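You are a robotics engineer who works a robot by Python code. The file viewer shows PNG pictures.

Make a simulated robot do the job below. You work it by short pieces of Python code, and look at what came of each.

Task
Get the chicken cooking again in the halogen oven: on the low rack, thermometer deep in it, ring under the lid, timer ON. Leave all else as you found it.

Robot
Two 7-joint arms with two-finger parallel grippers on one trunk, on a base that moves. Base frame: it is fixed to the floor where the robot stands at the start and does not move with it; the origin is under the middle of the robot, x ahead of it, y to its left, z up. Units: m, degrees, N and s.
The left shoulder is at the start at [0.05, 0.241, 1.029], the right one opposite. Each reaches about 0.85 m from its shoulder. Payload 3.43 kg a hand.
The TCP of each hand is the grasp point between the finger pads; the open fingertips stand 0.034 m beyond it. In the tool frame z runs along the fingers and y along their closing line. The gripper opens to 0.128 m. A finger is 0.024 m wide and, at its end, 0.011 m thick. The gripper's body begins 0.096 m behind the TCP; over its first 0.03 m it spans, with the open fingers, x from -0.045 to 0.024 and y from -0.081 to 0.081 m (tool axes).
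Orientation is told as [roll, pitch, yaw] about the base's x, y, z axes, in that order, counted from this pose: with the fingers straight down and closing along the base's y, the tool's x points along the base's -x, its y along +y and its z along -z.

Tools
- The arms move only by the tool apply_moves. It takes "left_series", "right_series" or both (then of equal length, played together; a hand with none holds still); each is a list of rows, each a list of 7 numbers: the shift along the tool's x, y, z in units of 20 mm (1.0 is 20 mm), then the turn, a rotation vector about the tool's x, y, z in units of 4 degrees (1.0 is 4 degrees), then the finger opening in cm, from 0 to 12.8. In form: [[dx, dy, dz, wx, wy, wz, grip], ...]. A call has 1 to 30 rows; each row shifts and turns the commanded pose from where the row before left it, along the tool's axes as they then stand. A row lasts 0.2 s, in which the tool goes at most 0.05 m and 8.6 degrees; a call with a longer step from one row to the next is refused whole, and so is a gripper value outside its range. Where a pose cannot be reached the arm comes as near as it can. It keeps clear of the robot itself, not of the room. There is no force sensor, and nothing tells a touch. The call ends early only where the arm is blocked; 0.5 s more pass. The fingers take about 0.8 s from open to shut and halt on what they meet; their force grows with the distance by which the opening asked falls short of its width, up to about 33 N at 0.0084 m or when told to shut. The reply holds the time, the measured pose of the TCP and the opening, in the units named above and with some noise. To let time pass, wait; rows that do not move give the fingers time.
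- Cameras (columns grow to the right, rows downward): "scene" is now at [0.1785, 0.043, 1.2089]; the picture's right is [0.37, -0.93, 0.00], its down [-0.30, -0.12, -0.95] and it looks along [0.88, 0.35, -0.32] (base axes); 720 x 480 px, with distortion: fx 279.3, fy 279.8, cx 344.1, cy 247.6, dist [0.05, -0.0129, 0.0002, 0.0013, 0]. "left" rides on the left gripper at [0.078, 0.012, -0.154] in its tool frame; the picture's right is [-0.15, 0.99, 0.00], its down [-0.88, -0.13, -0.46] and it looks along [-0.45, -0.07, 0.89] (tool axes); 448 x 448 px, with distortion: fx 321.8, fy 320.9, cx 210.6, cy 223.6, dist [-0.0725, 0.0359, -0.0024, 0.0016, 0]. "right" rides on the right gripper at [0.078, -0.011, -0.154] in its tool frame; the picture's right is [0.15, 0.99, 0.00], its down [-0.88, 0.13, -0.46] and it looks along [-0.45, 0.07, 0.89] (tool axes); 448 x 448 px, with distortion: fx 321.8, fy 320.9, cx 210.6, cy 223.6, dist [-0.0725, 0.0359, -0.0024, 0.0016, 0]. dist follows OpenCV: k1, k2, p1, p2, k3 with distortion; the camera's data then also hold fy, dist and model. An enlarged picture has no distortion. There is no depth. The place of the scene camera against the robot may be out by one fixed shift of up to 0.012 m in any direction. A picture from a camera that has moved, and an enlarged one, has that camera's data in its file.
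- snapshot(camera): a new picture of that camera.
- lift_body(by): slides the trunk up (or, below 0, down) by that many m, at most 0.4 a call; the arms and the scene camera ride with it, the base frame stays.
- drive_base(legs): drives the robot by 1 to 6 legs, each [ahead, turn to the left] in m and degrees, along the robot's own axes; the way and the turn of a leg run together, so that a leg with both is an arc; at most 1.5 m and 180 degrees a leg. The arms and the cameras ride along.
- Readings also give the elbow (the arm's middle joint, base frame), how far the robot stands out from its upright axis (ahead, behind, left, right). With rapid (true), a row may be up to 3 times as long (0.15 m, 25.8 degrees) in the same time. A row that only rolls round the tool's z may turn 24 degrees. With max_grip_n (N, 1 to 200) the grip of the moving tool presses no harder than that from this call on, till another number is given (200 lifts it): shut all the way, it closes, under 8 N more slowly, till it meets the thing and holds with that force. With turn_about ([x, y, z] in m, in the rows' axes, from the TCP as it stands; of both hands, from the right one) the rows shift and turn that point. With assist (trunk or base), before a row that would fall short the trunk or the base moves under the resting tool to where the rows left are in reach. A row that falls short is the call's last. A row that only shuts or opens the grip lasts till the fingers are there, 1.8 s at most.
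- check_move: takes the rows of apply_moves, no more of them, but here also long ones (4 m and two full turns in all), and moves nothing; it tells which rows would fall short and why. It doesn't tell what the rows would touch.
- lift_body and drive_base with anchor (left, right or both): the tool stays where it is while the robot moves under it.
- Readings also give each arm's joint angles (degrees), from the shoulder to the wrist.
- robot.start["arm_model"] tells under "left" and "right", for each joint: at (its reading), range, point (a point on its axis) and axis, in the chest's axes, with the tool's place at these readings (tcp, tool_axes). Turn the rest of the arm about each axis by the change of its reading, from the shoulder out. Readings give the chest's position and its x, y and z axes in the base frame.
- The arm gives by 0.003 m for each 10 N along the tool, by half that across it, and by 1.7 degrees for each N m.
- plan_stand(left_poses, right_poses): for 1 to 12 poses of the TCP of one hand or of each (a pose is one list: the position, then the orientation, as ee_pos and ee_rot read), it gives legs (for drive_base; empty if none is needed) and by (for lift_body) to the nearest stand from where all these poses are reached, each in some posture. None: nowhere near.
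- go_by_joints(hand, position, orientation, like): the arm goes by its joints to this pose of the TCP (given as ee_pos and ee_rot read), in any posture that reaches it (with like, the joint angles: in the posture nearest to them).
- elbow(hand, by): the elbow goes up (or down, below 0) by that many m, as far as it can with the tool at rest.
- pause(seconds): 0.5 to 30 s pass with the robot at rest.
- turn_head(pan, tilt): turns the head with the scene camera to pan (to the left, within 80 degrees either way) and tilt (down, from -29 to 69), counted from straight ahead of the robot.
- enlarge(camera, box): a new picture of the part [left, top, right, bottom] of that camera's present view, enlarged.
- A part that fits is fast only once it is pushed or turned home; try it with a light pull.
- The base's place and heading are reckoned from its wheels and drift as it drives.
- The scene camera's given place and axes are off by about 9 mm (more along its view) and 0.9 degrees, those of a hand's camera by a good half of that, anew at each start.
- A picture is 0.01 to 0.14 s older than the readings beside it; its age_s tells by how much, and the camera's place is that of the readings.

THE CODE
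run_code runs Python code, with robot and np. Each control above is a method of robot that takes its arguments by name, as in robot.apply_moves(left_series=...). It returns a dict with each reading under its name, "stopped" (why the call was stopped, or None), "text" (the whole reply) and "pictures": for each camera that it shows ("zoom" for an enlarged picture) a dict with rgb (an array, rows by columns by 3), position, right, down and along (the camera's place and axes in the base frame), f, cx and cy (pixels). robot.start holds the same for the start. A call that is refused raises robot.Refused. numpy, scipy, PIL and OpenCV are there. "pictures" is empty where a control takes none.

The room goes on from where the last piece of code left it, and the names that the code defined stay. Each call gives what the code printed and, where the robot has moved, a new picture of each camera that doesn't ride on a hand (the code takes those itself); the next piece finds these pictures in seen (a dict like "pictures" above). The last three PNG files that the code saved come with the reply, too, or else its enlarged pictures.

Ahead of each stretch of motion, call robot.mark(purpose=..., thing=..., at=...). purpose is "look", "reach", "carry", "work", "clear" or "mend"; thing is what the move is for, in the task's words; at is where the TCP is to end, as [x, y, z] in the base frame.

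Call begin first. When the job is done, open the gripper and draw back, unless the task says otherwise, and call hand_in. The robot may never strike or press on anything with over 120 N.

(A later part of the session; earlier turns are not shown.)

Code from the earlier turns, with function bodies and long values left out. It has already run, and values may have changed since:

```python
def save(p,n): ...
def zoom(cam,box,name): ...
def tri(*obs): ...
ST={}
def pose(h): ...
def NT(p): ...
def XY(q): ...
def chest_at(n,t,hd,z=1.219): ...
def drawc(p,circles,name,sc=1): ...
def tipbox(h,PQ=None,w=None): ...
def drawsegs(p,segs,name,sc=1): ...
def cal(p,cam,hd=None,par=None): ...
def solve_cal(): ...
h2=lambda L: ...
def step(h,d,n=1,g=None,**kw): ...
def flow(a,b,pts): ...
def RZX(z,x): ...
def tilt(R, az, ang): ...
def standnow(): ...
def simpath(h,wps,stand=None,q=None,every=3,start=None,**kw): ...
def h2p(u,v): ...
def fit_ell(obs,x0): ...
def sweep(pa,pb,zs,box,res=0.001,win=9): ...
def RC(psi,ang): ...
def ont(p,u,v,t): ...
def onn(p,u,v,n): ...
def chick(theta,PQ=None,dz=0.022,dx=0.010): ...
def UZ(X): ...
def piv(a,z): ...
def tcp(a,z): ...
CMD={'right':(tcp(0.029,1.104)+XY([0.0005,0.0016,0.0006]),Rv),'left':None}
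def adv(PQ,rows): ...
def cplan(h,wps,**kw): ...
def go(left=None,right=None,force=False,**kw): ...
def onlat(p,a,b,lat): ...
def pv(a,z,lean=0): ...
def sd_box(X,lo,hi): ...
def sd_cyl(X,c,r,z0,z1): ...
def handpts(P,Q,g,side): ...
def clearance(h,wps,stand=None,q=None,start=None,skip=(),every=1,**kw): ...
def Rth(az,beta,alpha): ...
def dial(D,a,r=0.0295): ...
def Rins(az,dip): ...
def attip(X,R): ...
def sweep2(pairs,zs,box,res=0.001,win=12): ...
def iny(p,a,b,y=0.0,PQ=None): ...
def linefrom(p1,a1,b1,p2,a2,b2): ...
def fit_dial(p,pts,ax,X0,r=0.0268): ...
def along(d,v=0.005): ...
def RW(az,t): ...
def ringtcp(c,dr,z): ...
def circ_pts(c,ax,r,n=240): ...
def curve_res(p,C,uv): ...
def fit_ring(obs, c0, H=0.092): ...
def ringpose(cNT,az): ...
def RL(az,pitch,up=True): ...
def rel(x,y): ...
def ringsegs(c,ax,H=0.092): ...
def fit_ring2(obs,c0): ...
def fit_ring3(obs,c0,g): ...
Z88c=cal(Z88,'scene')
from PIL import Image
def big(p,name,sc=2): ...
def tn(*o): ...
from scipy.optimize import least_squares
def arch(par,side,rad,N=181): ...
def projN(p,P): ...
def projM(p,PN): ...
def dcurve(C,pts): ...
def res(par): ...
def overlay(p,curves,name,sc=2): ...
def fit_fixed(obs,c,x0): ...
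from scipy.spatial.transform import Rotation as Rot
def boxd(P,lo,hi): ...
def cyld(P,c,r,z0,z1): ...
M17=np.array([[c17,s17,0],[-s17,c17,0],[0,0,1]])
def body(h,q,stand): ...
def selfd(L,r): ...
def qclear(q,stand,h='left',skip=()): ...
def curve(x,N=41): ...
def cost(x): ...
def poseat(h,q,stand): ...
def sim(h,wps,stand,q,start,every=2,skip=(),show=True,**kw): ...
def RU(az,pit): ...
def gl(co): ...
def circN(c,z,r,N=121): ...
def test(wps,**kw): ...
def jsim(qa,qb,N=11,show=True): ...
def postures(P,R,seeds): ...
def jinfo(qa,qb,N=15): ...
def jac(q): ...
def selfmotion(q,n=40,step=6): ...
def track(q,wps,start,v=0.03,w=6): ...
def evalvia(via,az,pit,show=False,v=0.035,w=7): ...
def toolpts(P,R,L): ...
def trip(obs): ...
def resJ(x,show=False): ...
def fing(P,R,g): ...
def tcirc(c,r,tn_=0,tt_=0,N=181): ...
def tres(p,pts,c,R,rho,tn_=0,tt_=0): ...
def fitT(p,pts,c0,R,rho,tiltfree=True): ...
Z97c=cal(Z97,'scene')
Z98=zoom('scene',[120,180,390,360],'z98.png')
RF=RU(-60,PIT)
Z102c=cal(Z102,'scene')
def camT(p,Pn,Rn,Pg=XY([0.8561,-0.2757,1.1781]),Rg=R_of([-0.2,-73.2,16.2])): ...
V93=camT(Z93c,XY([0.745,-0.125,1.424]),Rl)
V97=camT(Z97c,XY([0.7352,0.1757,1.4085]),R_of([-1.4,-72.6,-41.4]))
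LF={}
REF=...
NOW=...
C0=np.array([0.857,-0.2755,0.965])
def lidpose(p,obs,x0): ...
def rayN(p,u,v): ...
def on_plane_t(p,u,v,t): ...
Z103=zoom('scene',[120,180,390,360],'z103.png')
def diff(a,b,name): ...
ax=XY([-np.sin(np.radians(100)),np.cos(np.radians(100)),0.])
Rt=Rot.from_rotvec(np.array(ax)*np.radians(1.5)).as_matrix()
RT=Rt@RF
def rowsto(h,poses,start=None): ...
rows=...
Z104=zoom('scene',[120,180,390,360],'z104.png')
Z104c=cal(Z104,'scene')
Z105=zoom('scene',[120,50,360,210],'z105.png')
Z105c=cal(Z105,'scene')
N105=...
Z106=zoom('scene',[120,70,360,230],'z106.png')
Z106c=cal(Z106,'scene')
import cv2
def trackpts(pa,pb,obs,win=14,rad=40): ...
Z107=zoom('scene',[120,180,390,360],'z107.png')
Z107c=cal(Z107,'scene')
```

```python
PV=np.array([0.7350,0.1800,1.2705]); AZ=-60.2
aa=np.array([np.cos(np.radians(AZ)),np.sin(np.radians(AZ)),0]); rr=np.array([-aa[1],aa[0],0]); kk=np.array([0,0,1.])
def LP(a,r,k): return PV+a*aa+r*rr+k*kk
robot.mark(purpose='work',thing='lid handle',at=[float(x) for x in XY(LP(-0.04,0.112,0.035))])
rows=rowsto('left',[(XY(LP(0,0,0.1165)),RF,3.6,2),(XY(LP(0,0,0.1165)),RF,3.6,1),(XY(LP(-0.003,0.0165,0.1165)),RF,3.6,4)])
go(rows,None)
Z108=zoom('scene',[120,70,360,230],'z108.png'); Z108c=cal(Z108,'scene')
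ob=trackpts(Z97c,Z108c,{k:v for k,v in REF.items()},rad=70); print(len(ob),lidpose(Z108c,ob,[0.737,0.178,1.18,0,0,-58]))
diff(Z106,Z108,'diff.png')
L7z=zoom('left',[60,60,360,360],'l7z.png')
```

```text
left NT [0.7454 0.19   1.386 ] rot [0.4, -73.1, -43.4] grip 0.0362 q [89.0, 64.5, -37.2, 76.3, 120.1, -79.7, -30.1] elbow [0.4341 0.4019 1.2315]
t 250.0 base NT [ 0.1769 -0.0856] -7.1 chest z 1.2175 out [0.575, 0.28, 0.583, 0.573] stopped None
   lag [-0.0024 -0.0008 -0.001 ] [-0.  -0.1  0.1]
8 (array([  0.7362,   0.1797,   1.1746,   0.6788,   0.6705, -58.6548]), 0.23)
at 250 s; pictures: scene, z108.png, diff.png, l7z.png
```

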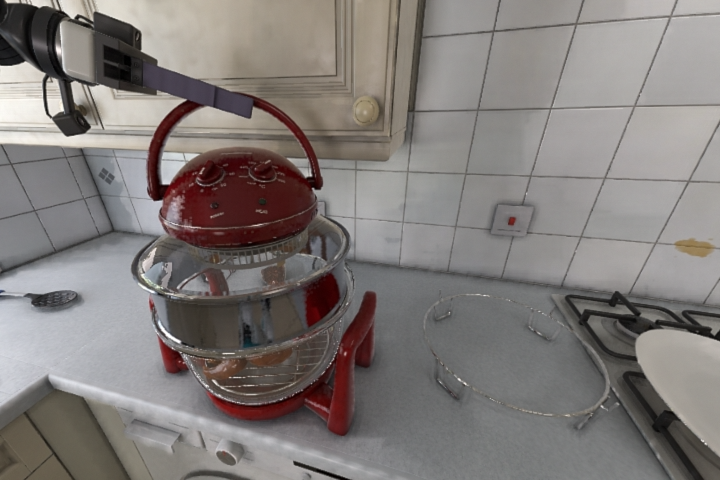

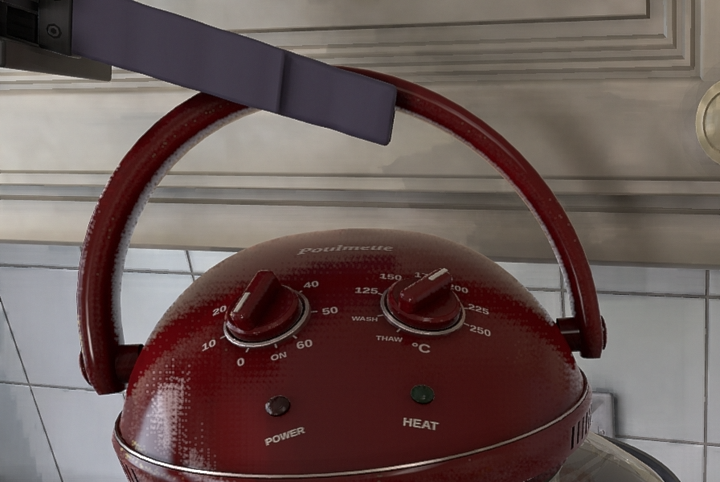

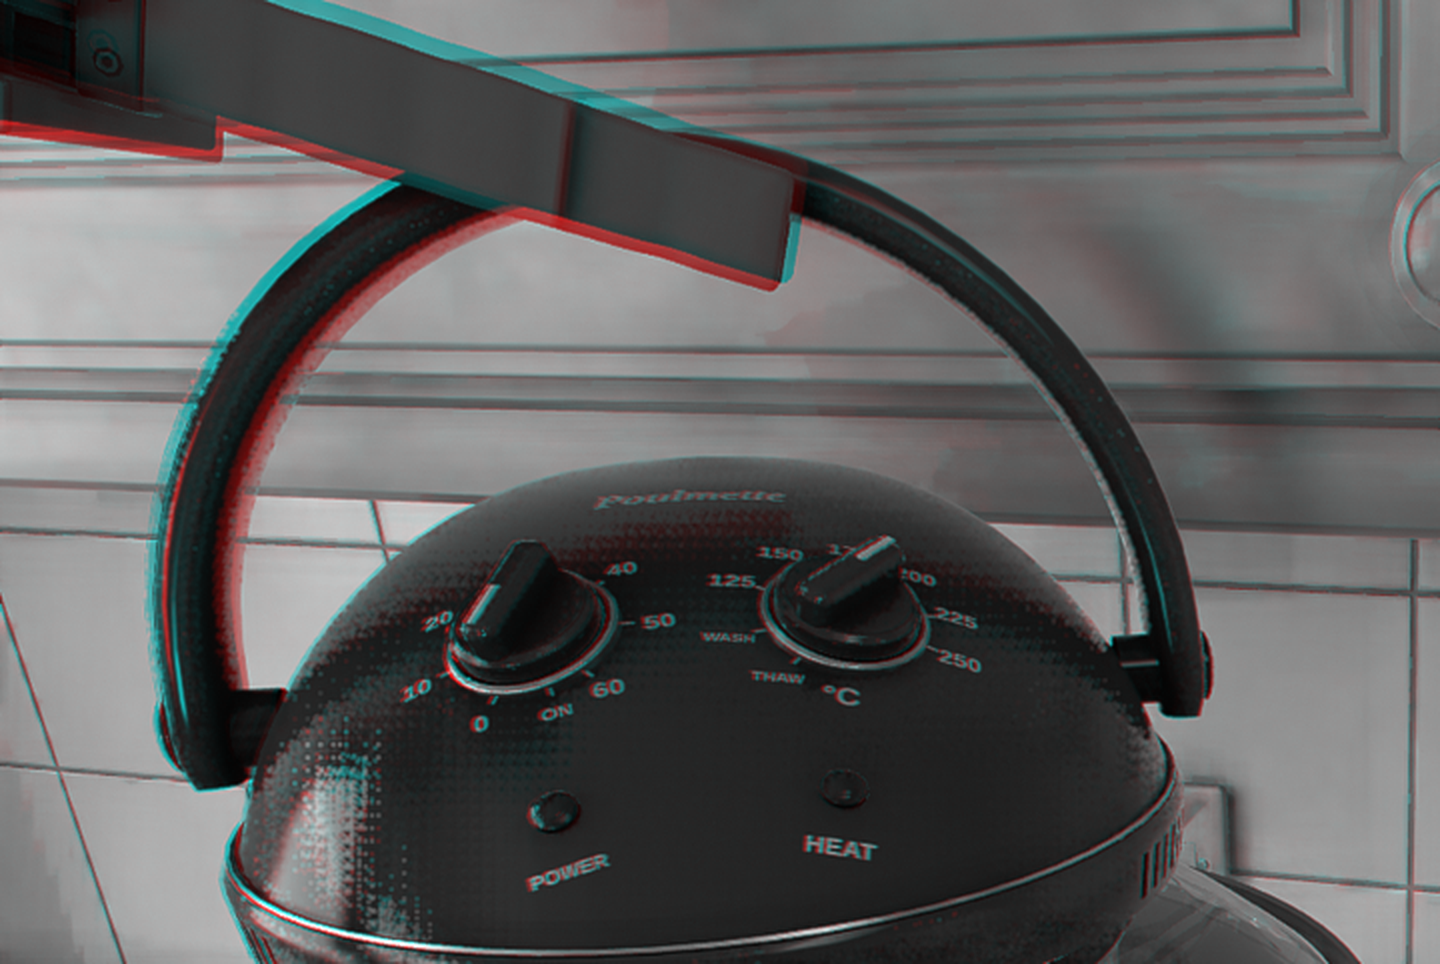

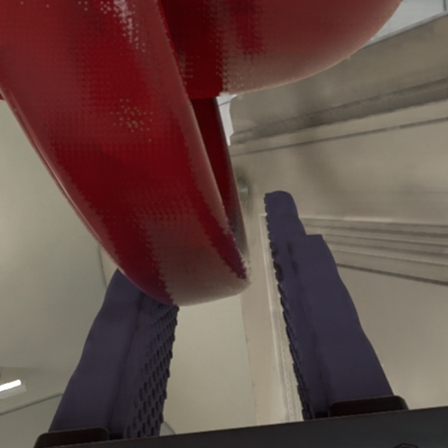

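```python
w=[(XY(LP(-0.012,0.045,0.1175)),RF,3.6),(XY(LP(-0.024,0.073,0.109)),RF,3.6),(XY(LP(-0.036,0.094,0.0975)),RF,3.6)]
rows=cplan('left',w,v=0.012,w=4); print(len(rows))
go(rows,None)
Z109=zoom('scene',[120,70,360,230],'z109.png'); Z109c=cal(Z109,'scene')
ob=trackpts(Z97c,Z109c,{k:v for k,v in REF.items() if k not in('pl','pr')},rad=70); print(len(ob),lidpose(Z109c,ob,[0.737,0.178,1.18,0,0,-58]))
def harch(th,side,rad,pv=None):
    pv=PV if pv is None else pv
    return arch([pv[0],pv[1],pv[2],AZ,th,0.1163,0.1163,0.0255,0.008],side,rad)
overlay(Z109c,[(harch(48,a_,b_),c_2) for a_,b_,c_2 in [(1,1,'yellow'),(1,-1,'cyan'),(-1,1,'lime'),(-1,-1,'white')]],'o109.png')
r=robot.snapshot(camera='left'); L8=r['pictures']['left']; save(L8,'l8.png')
```

```text
9
left NT [0.7971 0.2581 1.367 ] rot [0.5, -73.0, -43.4] grip 0.0356 q [94.4, 57.1, -37.7, 50.5, 115.8, -90.5, -46.3] elbow [0.4638 0.3773 1.246 ]
t 252.2 base NT [ 0.1769 -0.0856] -7.1 chest z 1.2175 out [0.618, 0.28, 0.651, 0.573] stopped None
   lag [-0.0016  0.0002 -0.001 ] [-0.1 -0.   0.1]
5 (array([  0.7368,   0.1795,   1.1747,   0.8258,   0.4453, -58.5804]), 0.13)
at 252 s; pictures: scene, z109.png, o109.png, l8.png
```

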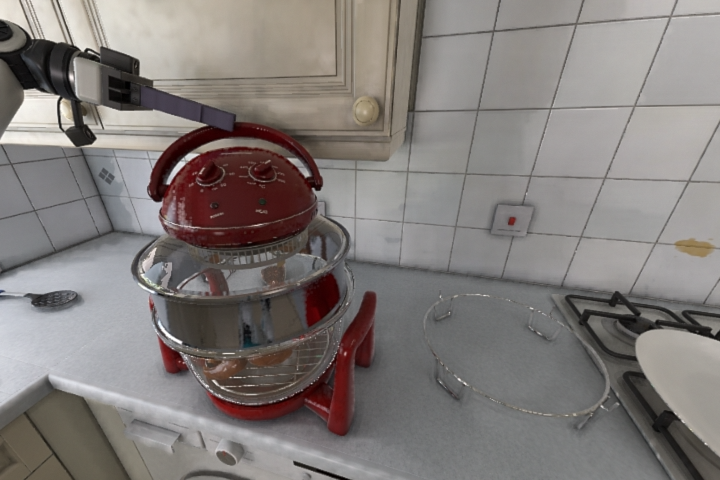

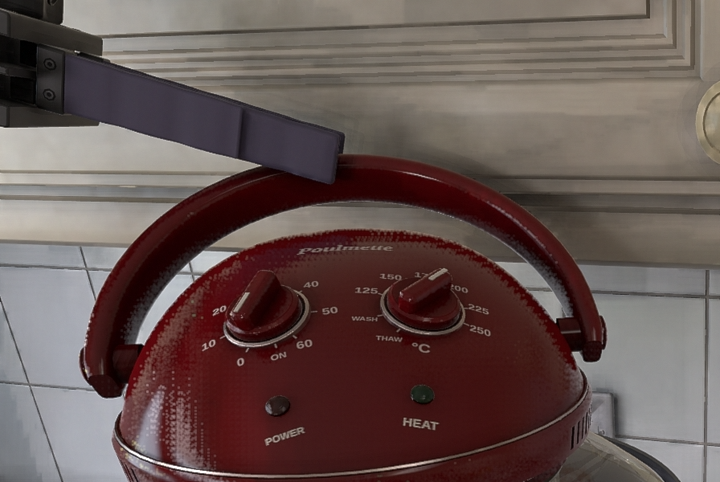

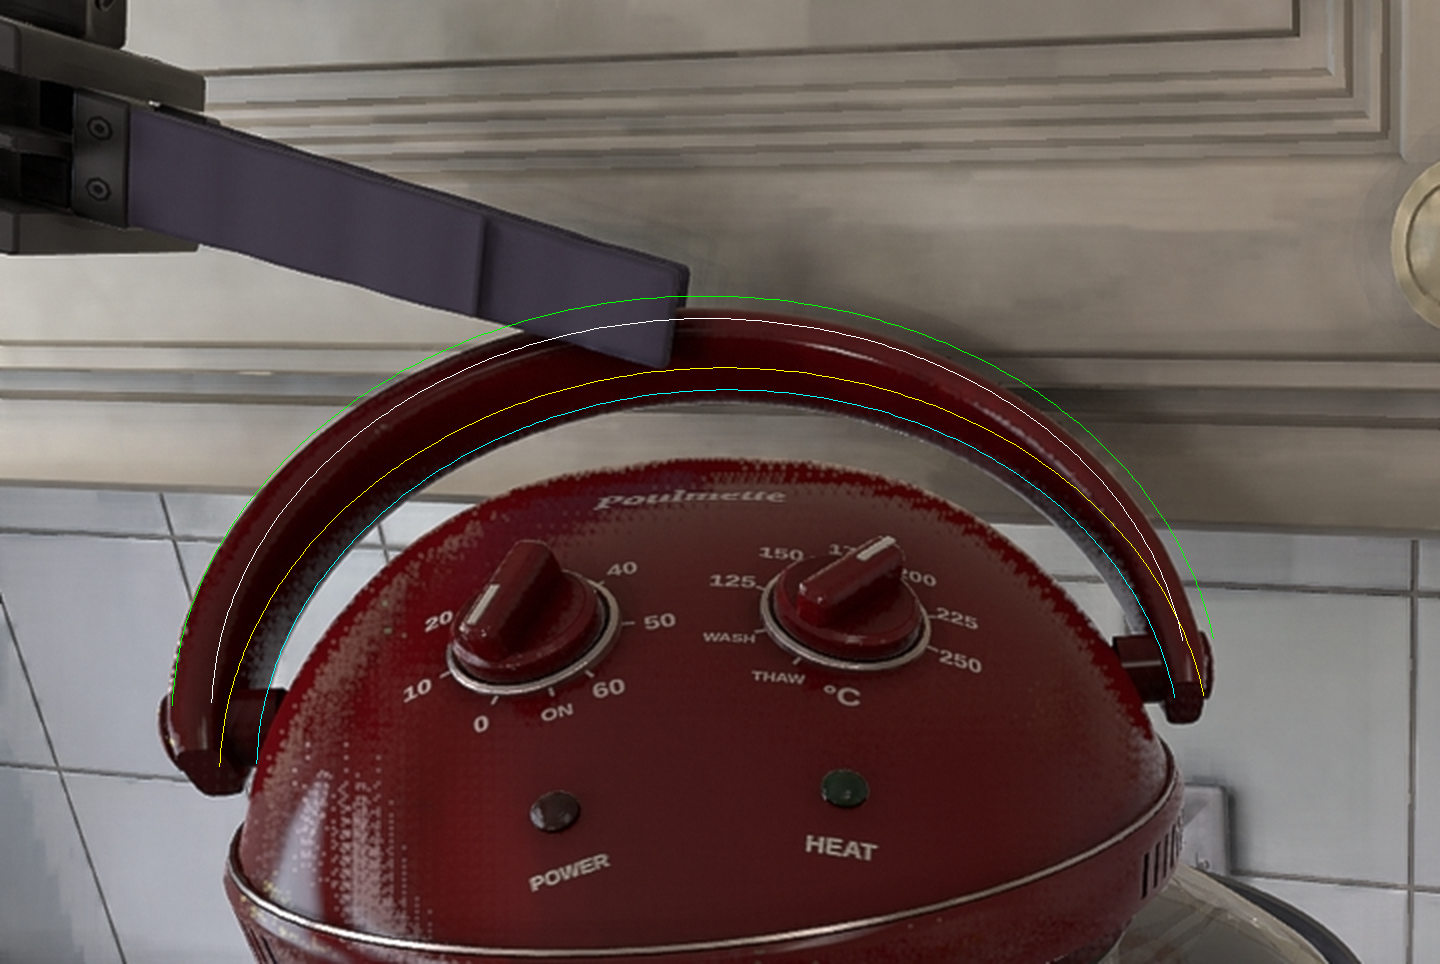

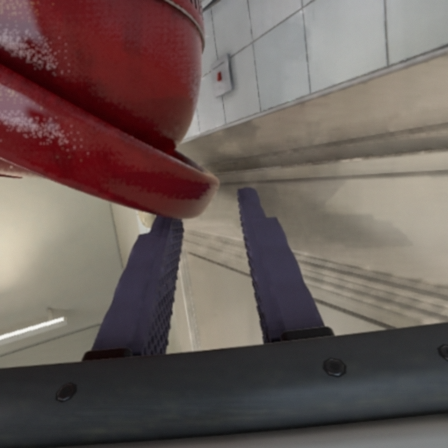

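```python
rows=rowsto('left',[(XY(LP(-0.042,0.092,0.116)),RF,3.6,2),(XY(LP(-0.047,0.089,0.116)),RF,0,2),(XY(LP(-0.049,0.088,0.106)),RF,0,1),(XY(LP(-0.049,0.104,0.0826)),RF,0,3),(XY(LP(-0.049,0.116,0.0547)),RF,0,3),(XY(LP(-0.049,0.118,0.045)),RF,0,2)])
go(rows,None)
Z110=zoom('scene',[120,70,360,230],'z110.png'); Z110c=cal(Z110,'scene')
ob=trackpts(Z97c,Z110c,{k:v for k,v in REF.items() if k not in('pl','pr')},rad=70); print(len(ob),lidpose(Z110c,ob,[0.737,0.178,1.18,0,0,-58]))
ec=lambda th:[(harch(th,a_,b_),c_2) for a_,b_,c_2 in [(1,1,'yellow'),(1,-1,'cyan'),(-1,1,'lime'),(-1,-1,'white')]]
overlay(Z110c,ec(85),'o110.png')
L9z=zoom('left',[0,20,330,350],'l9z.png'); overlay(cal(L9z,'left'),ec(85),'ol9.png')
```

```text
left NT [0.8129 0.2802 1.3138] rot [0.5, -73.0, -43.5] grip 0.0 q [87.5, 58.6, -36.9, 47.6, 118.3, -89.5, -54.3] elbow [0.4581 0.3849 1.2261]
t 255.0 base NT [ 0.1769 -0.0856] -7.1 chest z 1.2189 out [0.615, 0.28, 0.677, 0.573] stopped None
   lag [-0.0001 -0.001  -0.0017] [-0.  -0.   0.1]
6 (array([  0.7377,   0.1819,   1.1739,   0.5924,   0.8008, -58.2898]), 0.15)
at 255 s; pictures: scene, o110.png, l9z.png, ol9.png
```

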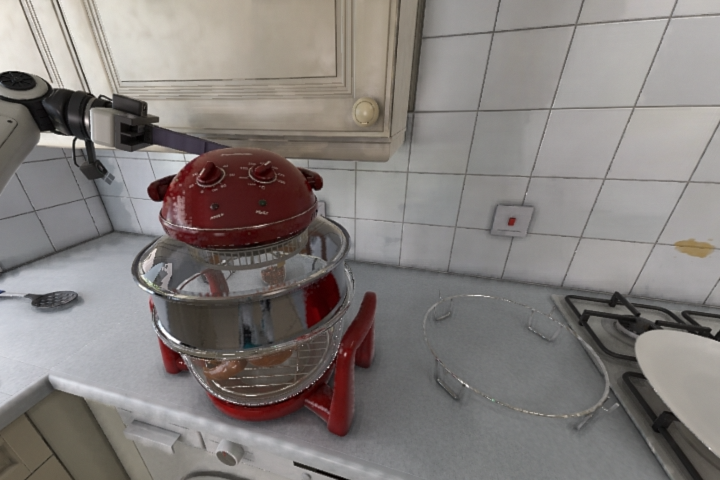

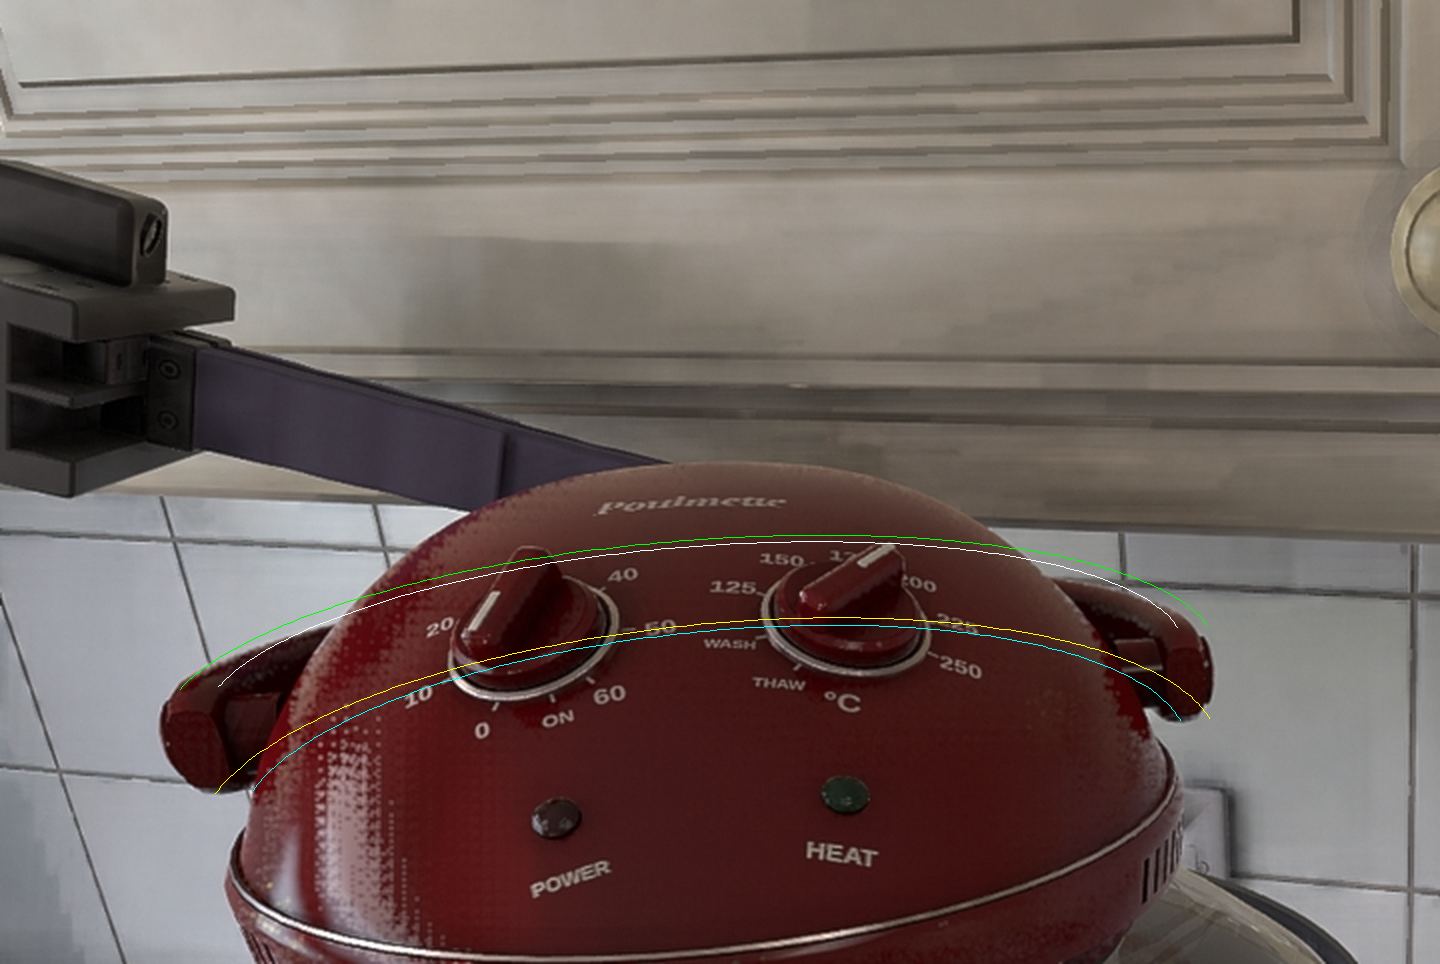

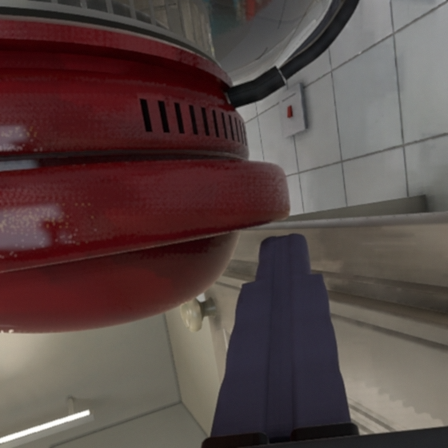

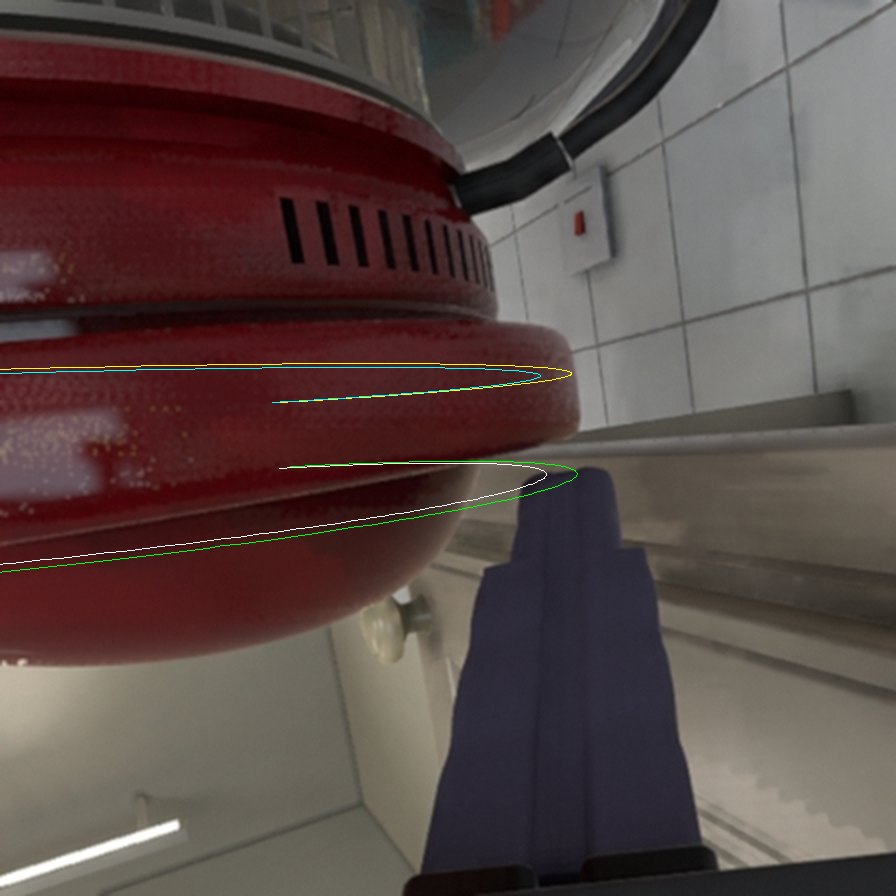

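```python
go(rowsto('left',[(XY(LP(-0.049,0.118,0.034)),RF,0,4)]),None)
L10z=zoom('left',[0,20,330,350],'l10z.png'); overlay(cal(L10z,'left'),ec(90),'ol10.png')
Z111=zoom('scene',[165,140,285,220],'z111.png'); Z111c=cal(Z111,'scene'); big(Z111c,'a111.png')
```

```text
left NT [0.8113 0.2816 1.3069] rot [1.1, -73.5, -44.0] grip 0.0 q [85.1, 59.5, -36.0, 49.1, 119.4, -88.4, -54.8] elbow [0.4597 0.3869 1.2216]
t 256.1 base NT [ 0.1769 -0.0856] -7.1 chest z 1.2181 out [0.614, 0.28, 0.677, 0.573] stopped None
   lag [-0.0018  0.0004  0.0024] [-0.1 -0.5  0.3]
at 256 s; pictures: scene, ol10.png, z111.png, a111.png
```

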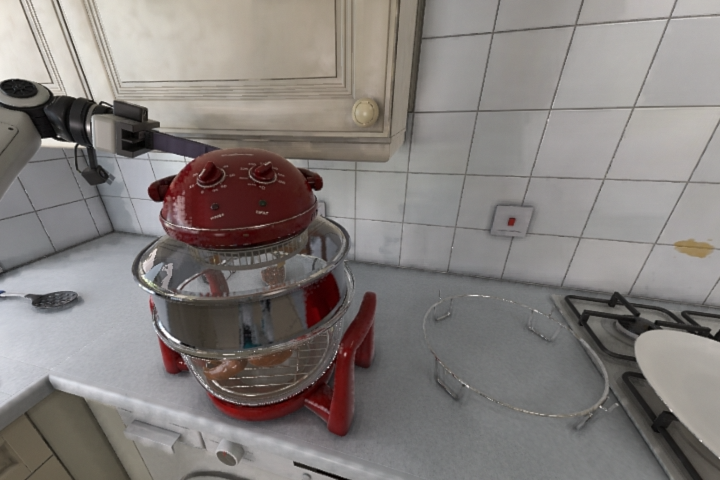

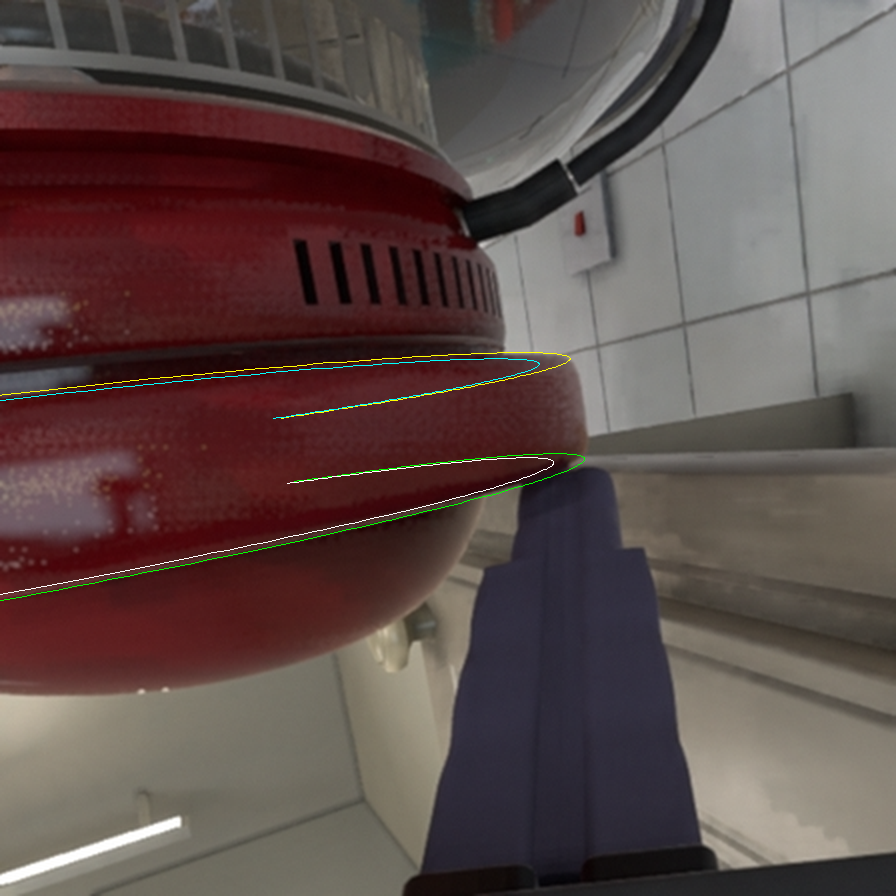

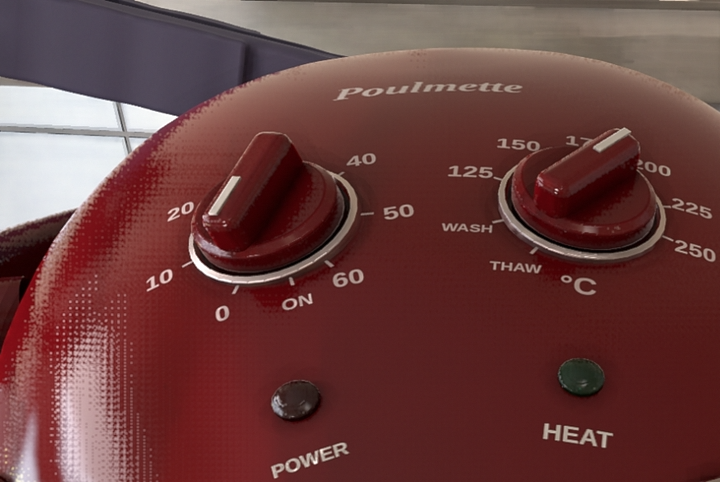

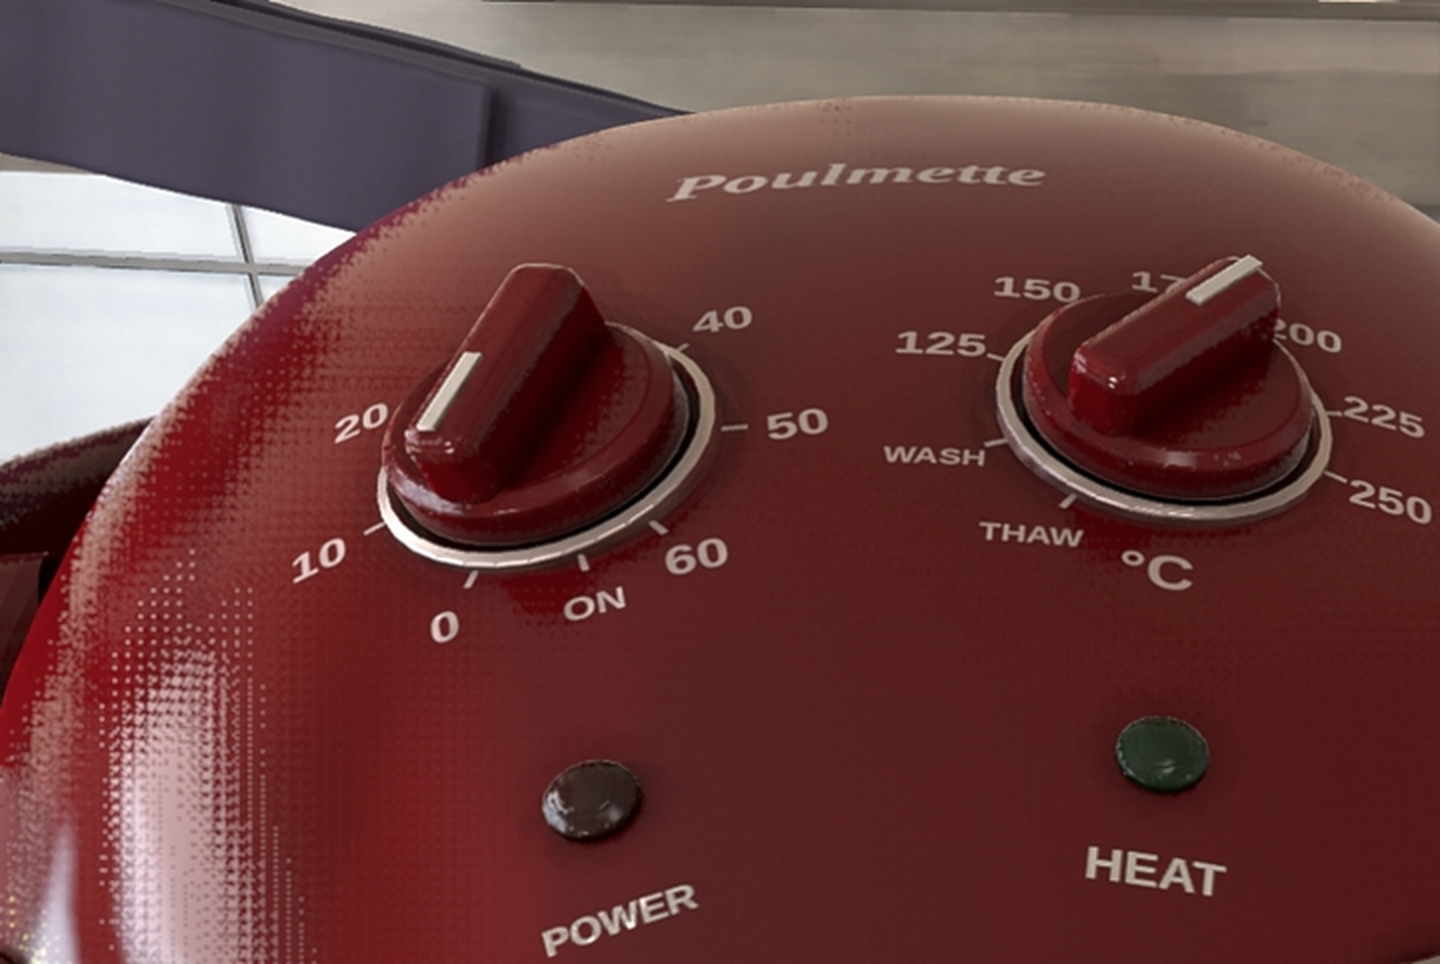

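```python
N111={'POWER':(591,800),'HEAT':(1162,754),'0':(444,627),'10':(319,560),'ON':(595,604),'60':(696,555)}
xp,e_=lidpose(Z111c,N111,[0.737,0.178,1.174,0,0,-58]); print(xp,e_)
xp2,e_=lidpose(Z110c,trackpts(Z97c,Z110c,{k:v for k,v in REF.items() if k not in('pl','pr')},rad=70),[0.737,0.178,1.18,0,0,-58])
def lidR(x): return Rot.from_rotvec(np.radians([x[4],-x[3],0])).as_matrix()@Rot.from_euler('z',x[5],degrees=True).as_matrix()
def toworld(p,x):
    Rm=lidR(x); q=dict(p); q['position']=M17.T@(x[:3]+Rm@(NT(p['position'])-C0))
    for k in ('right','down','along'): q[k]=M17.T@Rm@M17@p[k]
    return q
W93=toworld(V93,xp); W88=toworld(Z88c,xp)
KP={'pf':[(Z111c,426,428),(W93,638,386)],'pr':[(Z111c,469,354),(W93,592,311)],'t0':[(Z111c,466,587),(W93,588,572)],'tON':[(Z111c,585,570),(W93,686,547)],'t60':[(Z111c,666,533),(W93,710,506)],'t10':[(Z111c,365,533),(W93,398,528)],'POWER':[(Z111c,591,800),(W93,929,776)]}
KW={}
for k,ob in KP.items():
    X,e=tri(*[(p,*h2p(u,v)) for p,u,v in ob]); KW[k]=NT(X); print(k,KW[k].round(4),np.round(e,4))
c111=h2([(378,490),(385,525),(410,552),(450,568),(500,571),(560,560),(620,535),(670,497),(705,450),(716,405),(705,370),(680,350)])
c93=h2([(316,390),(322,430),(350,475),(400,512),(460,538),(530,552),(600,550),(660,530),(690,490),(690,460),(335,350),(360,333)])
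def kres(x):
    C3=tcirc(x[:3],x[3],x[4],x[5],121)
    return np.r_[dcurve(projM(Z111c,C3),np.array(c111)),dcurve(projM(W93,C3),np.array(c93))]
s=least_squares(kres,[0.67,0.185,1.295,0.02,28,0],x_scale=[.001]*4+[2,2]); print(s.x,np.sqrt(np.mean(s.fun**2)))
KC=s.x[:3]; KN=Rot.from_rotvec(np.radians([s.x[5],-s.x[4],0])).as_matrix()@kk; print('axis',KN,np.degrees(np.arccos(KN[2])))
def inpl(v): return v-KN*(v@KN)
e0=inpl(KW['t0']-KC); e0/=np.linalg.norm(e0); e1=np.cross(KN,e0)
for k,v in KW.items(): d=v-KC; print(k,'h %.4f rad %.4f ccw %.1f'%(d@KN,np.linalg.norm(inpl(d)),np.degrees(np.arctan2(d@e1,d@e0))))
d=KW['pf']-KW['pr']; print('stripe ccw',np.degrees(np.arctan2(d@e1,d@e0)),'slope',np.degrees(np.arcsin(d@KN/np.linalg.norm(d))),e0)
overlay(Z111c,[(tcirc(KC,s.x[3],s.x[4],s.x[5]),'yellow'),(np.array([KC,KC+KN*0.018,KC+KN*0.018+e0*0.016]),'lime')],'o111.png')
```

```text
[  0.7363   0.1791   1.1737   0.4689   0.3216 -58.7918] 0.47
pf [0.6495 0.1784 1.3058] [0.0005 0.0005]
pr [0.6583 0.1788 1.3115] [0.0005 0.0005]
t0 [0.6503 0.1786 1.2896] [0.0005 0.0005]
tON [0.6544 0.1672 1.291 ] [0.0005 0.0005]
t60 [0.6607 0.1616 1.2937] [0.0004 0.0004]
t10 [0.6558 0.1944 1.293 ] [0.0005 0.0005]
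POWER [0.6325 0.1541 1.2742] [0.0005 0.0005]
[ 0.6677  0.1795  1.2998  0.0178 30.76    0.293 ] 1.8313358232814871
axis [-0.5114 -0.0049  0.8593] 30.761441072860915
pf h 0.0145 rad 0.0126 ccw 2.4
pr h 0.0149 rad 0.0022 ccw 14.1
t0 h 0.0002 rad 0.0202 ccw 0.0
tON h -0.0006 rad 0.0202 ccw 35.0
t60 h -0.0015 rad 0.0201 ccw 60.3
t10 h 0.0002 rad 0.0202 ccw -49.9
POWER h -0.0038 rad 0.0503 ccw 27.8
stripe ccw -0.11490060811070456 slope -1.9914685437521182 [-0.8583 -0.0458 -0.5111]
at 256 s; pictures: o111.png
```

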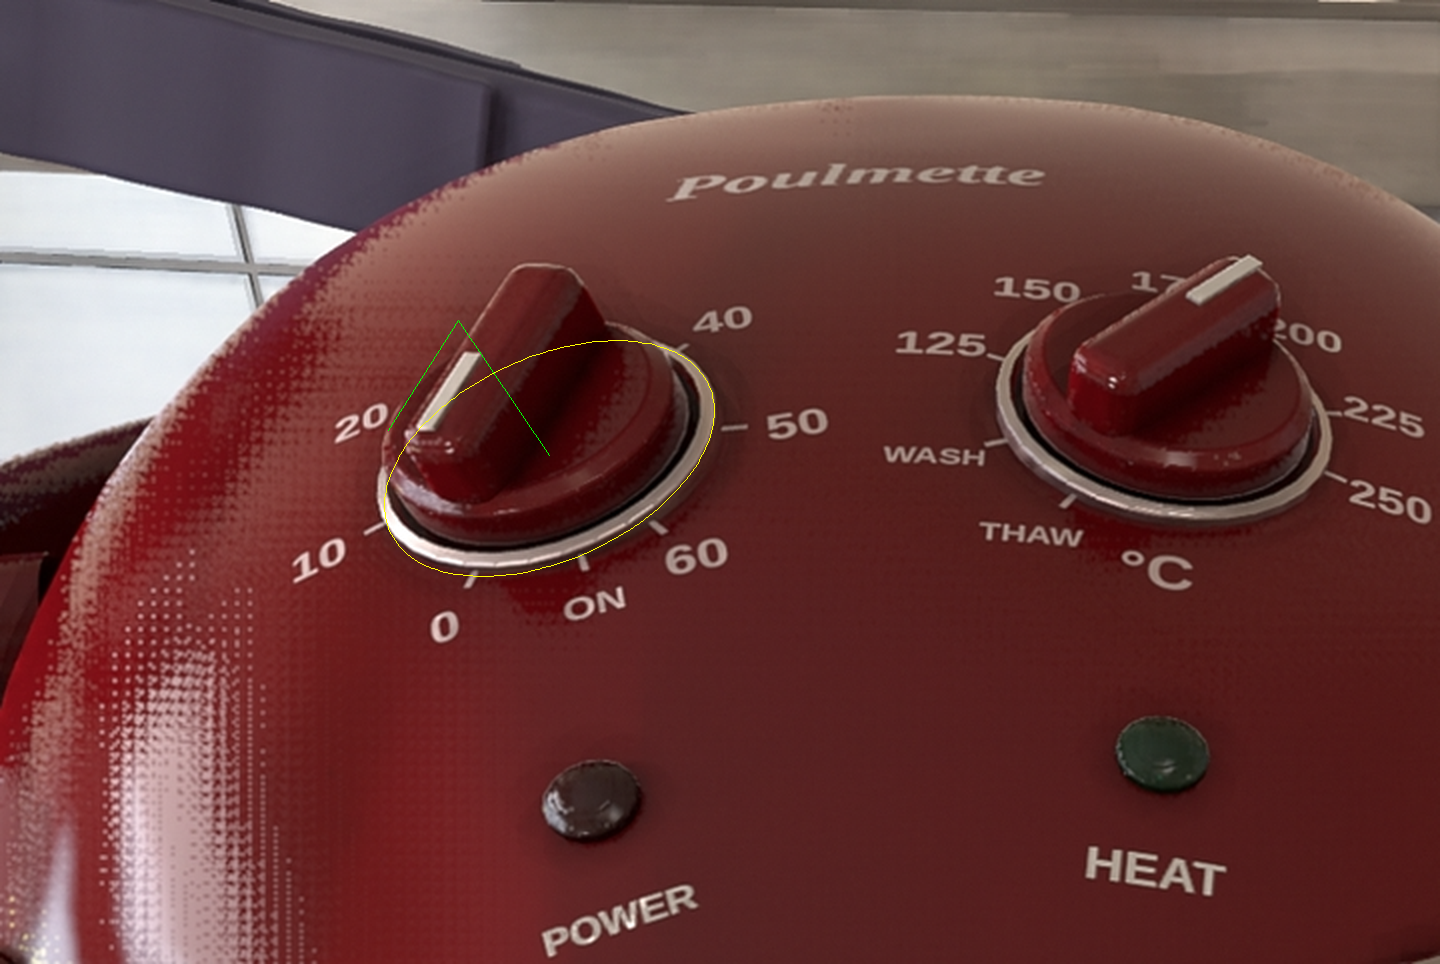

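```python
def RK(ccw):
    z=-KN; x=e0*np.cos(np.radians(ccw))+e1*np.sin(np.radians(ccw)); y=np.cross(z,x)
    return M17.T@np.c_[x,y,z]
stn=standnow(); c_,C_=chest_at(*stn)
KPRE=KC+KN*0.061
wk=[(XY(LP(-0.06,0.098,0.085)),RU(-56,22),0.5),(XY([0.715,0.25,1.385]),RU(-32,42),1.8),(XY(KPRE+KN*0.02+[0.006,0.004,0]),RK(0),2.6),(XY(KPRE),RK(0),2.6)]
Qs,em=track(ST['left_joint angles'],wk+[(XY(KC+KN*0.041),RK(0),1),(XY(KC+KN*0.041),RK(38),1)],(CMD['left'][0],CMD['left'][1]),v=0.025,w=6)
for q in Qs:
    d,p,R=qclear(q,stn,skip=('lidh','lid')); k=min((k for k in d if k!='self'),key=d.get); W_=body('left',q,stn)[0]
    print(q.round().astype(int),p.round(3),'el',W_[-5].round(2),k,round(d[k],3),'self',round(d['self'],2),'tip z',W_[0][2].round(3),'cam',W_[7].round(2))
t1=test(wk+[(XY(KC+KN*0.041),RK(0),1),(XY(KC+KN*0.041),RK(38),1)],v=0.025,w=6,ease=False,start=(CMD['left'][0],CMD['left'][1])); print(t1)
if 'every row' in t1[1]:
    robot.mark(purpose='reach',thing='timer knob',at=[float(x) for x in XY(KC+KN*0.041)])
    rows=cplan('left',wk,v=0.025,w=6); print(len(rows)); go(rows,None)
    L11z=zoom('left',[90,90,330,330],'l11z.png'); P_,R_=pose('left'); g_=ST['left_grip_width']
    overlay(cal(L11z,'left'),[(tcirc(KC,0.0178,30.76,0.29),'cyan'),(np.array([KC,KC+KN*0.0145,KC+KN*0.0145+e0*0.0126]),'lime')]+fing(P_,R_,g_),'ol11.png')
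    Z112=zoom('scene',[140,110,290,210],'z112.png'); Z112c=cal(Z112,'scene')
    overlay(Z112c,[(tcirc(KC,0.0178,30.76,0.29),'cyan'),(np.array([KC,KC+KN*0.0145,KC+KN*0.0145+e0*0.0126]),'lime')]+fing(P_,R_,g_),'o112.png')
```

```text
[ 90  60 -38  50 116 -90 -50] [0.803 0.281 1.327] el [0.45 0.39 1.23] cup -0.002 self 0.34 tip z 1.316 cam [0.72 0.44 1.31]
[ 94  60 -39  52 113 -91 -45] [0.793 0.281 1.349] el [0.45 0.39 1.25] cup 0.008 self 0.34 tip z 1.337 cam [0.7  0.43 1.34]
[ 96  62 -40  59 110 -91 -37] [0.78  0.277 1.36 ] el [0.44 0.39 1.25] cup 0.022 self 0.34 tip z 1.345 cam [0.68 0.42 1.36]
[ 97  64 -41  66 107 -91 -28] [0.766 0.271 1.365] el [0.43 0.4  1.25] cup 0.037 self 0.35 tip z 1.348 cam [0.66 0.41 1.38]
[100  65 -43  72 103 -93 -20] [0.751 0.265 1.371] el [0.43 0.4  1.26] cup 0.053 self 0.35 tip z 1.352 cam [0.63 0.39 1.39]
[103  65 -44  76  99 -96 -12] [0.737 0.259 1.376] el [0.43 0.4  1.27] cup 0.069 self 0.34 tip z 1.356 cam [0.61 0.38 1.41]
[ 107   64  -46   80   95 -100   -5] [0.723 0.253 1.382] el [0.43 0.4  1.27] cup 0.085 self 0.34 tip z 1.36 cam [0.59 0.36 1.43]
[ 110   63  -47   83   92 -104    3] [0.709 0.245 1.384] el [0.43 0.4  1.28] cup 0.102 self 0.33 tip z 1.36 cam [0.57 0.34 1.44]
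[ 111   62  -48   87   91 -107   12] [0.696 0.235 1.381] el [0.43 0.39 1.29] cup 0.118 self 0.31 tip z 1.356 cam [0.55 0.31 1.44]
[ 113   61  -50   90   90 -111   20] [0.684 0.225 1.379] el [0.43 0.39 1.3 ] cup 0.134 self 0.29 tip z 1.352 cam [0.53 0.29 1.45]
[ 119   60  -57   93   91 -112   28] [0.671 0.214 1.377] el [0.43 0.39 1.31] cup 0.151 self 0.28 tip z 1.349 cam [0.52 0.26 1.45]
[ 127   60  -68   94   95 -112   36] [0.658 0.204 1.374] el [0.42 0.39 1.33] oven 0.157 self 0.26 tip z 1.345 cam [0.51 0.24 1.46]
[ 136   58  -78   95   98 -112   44] [0.645 0.194 1.372] el [0.41 0.38 1.35] oven 0.154 self 0.23 tip z 1.342 cam [0.5  0.21 1.46]
[ 143   56  -87   96  102 -112   51] [0.633 0.183 1.369] el [0.4  0.38 1.37] oven 0.151 self 0.21 tip z 1.339 cam [0.49 0.19 1.47]
[ 141   57  -88  100  102 -109   52] [0.64  0.179 1.347] el [0.4  0.38 1.36] oven 0.129 self 0.2 tip z 1.317 cam [0.49 0.19 1.45]
[ 140   58  -89  101  101 -108   55] [0.647 0.179 1.335] el [0.4  0.38 1.36] oven 0.116 self 0.2 tip z 1.304 cam [0.5  0.18 1.43]
[ 140   58  -89  101  101 -108   61] [0.647 0.179 1.335] el [0.4  0.38 1.36] oven 0.114 self 0.2 tip z 1.302 cam [0.5  0.17 1.43]
[ 140   58  -89  101  101 -107   67] [0.647 0.179 1.335] el [0.4  0.38 1.36] oven 0.112 self 0.19 tip z 1.3 cam [0.5  0.17 1.43]
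[ 140   58  -90  101  101 -107   73] [0.647 0.179 1.335] el [0.4  0.38 1.36] oven 0.11 self 0.19 tip z 1.298 cam [0.5  0.16 1.44]
[ 140   58  -90  101  101 -107   79] [0.647 0.179 1.335] el [0.4  0.38 1.36] oven 0.108 self 0.18 tip z 1.296 cam [0.5  0.15 1.44]
[ 141   58  -90  101  101 -107   85] [0.647 0.179 1.335] el [0.4  0.38 1.36] oven 0.106 self 0.18 tip z 1.294 cam [0.51 0.14 1.44]
[ 141   58  -90  101  101 -107   90] [0.647 0.179 1.335] el [0.4  0.38 1.36] oven 0.105 self 0.18 tip z 1.293 cam [0.51 0.14 1.44]
(22, 'every row is in reach', None)
17
left NT [0.6362 0.1783 1.3505] rot [-1.4, -30.9, 20.2] grip 0.026 q [136.5, 56.6, -81.1, 99.7, 99.9, -112.9, 53.8] elbow [0.4144 0.3809 1.3533]
t 260.0 base NT [ 0.1769 -0.0856] -7.1 chest z 1.2156 out [0.452, 0.28, 0.555, 0.573] stopped None
   lag [-0.0003 -0.001  -0.0017] [ 0.  -0.2 -0.1]
at 260 s; pictures: scene, ol11.png, z112.png, o112.png
```

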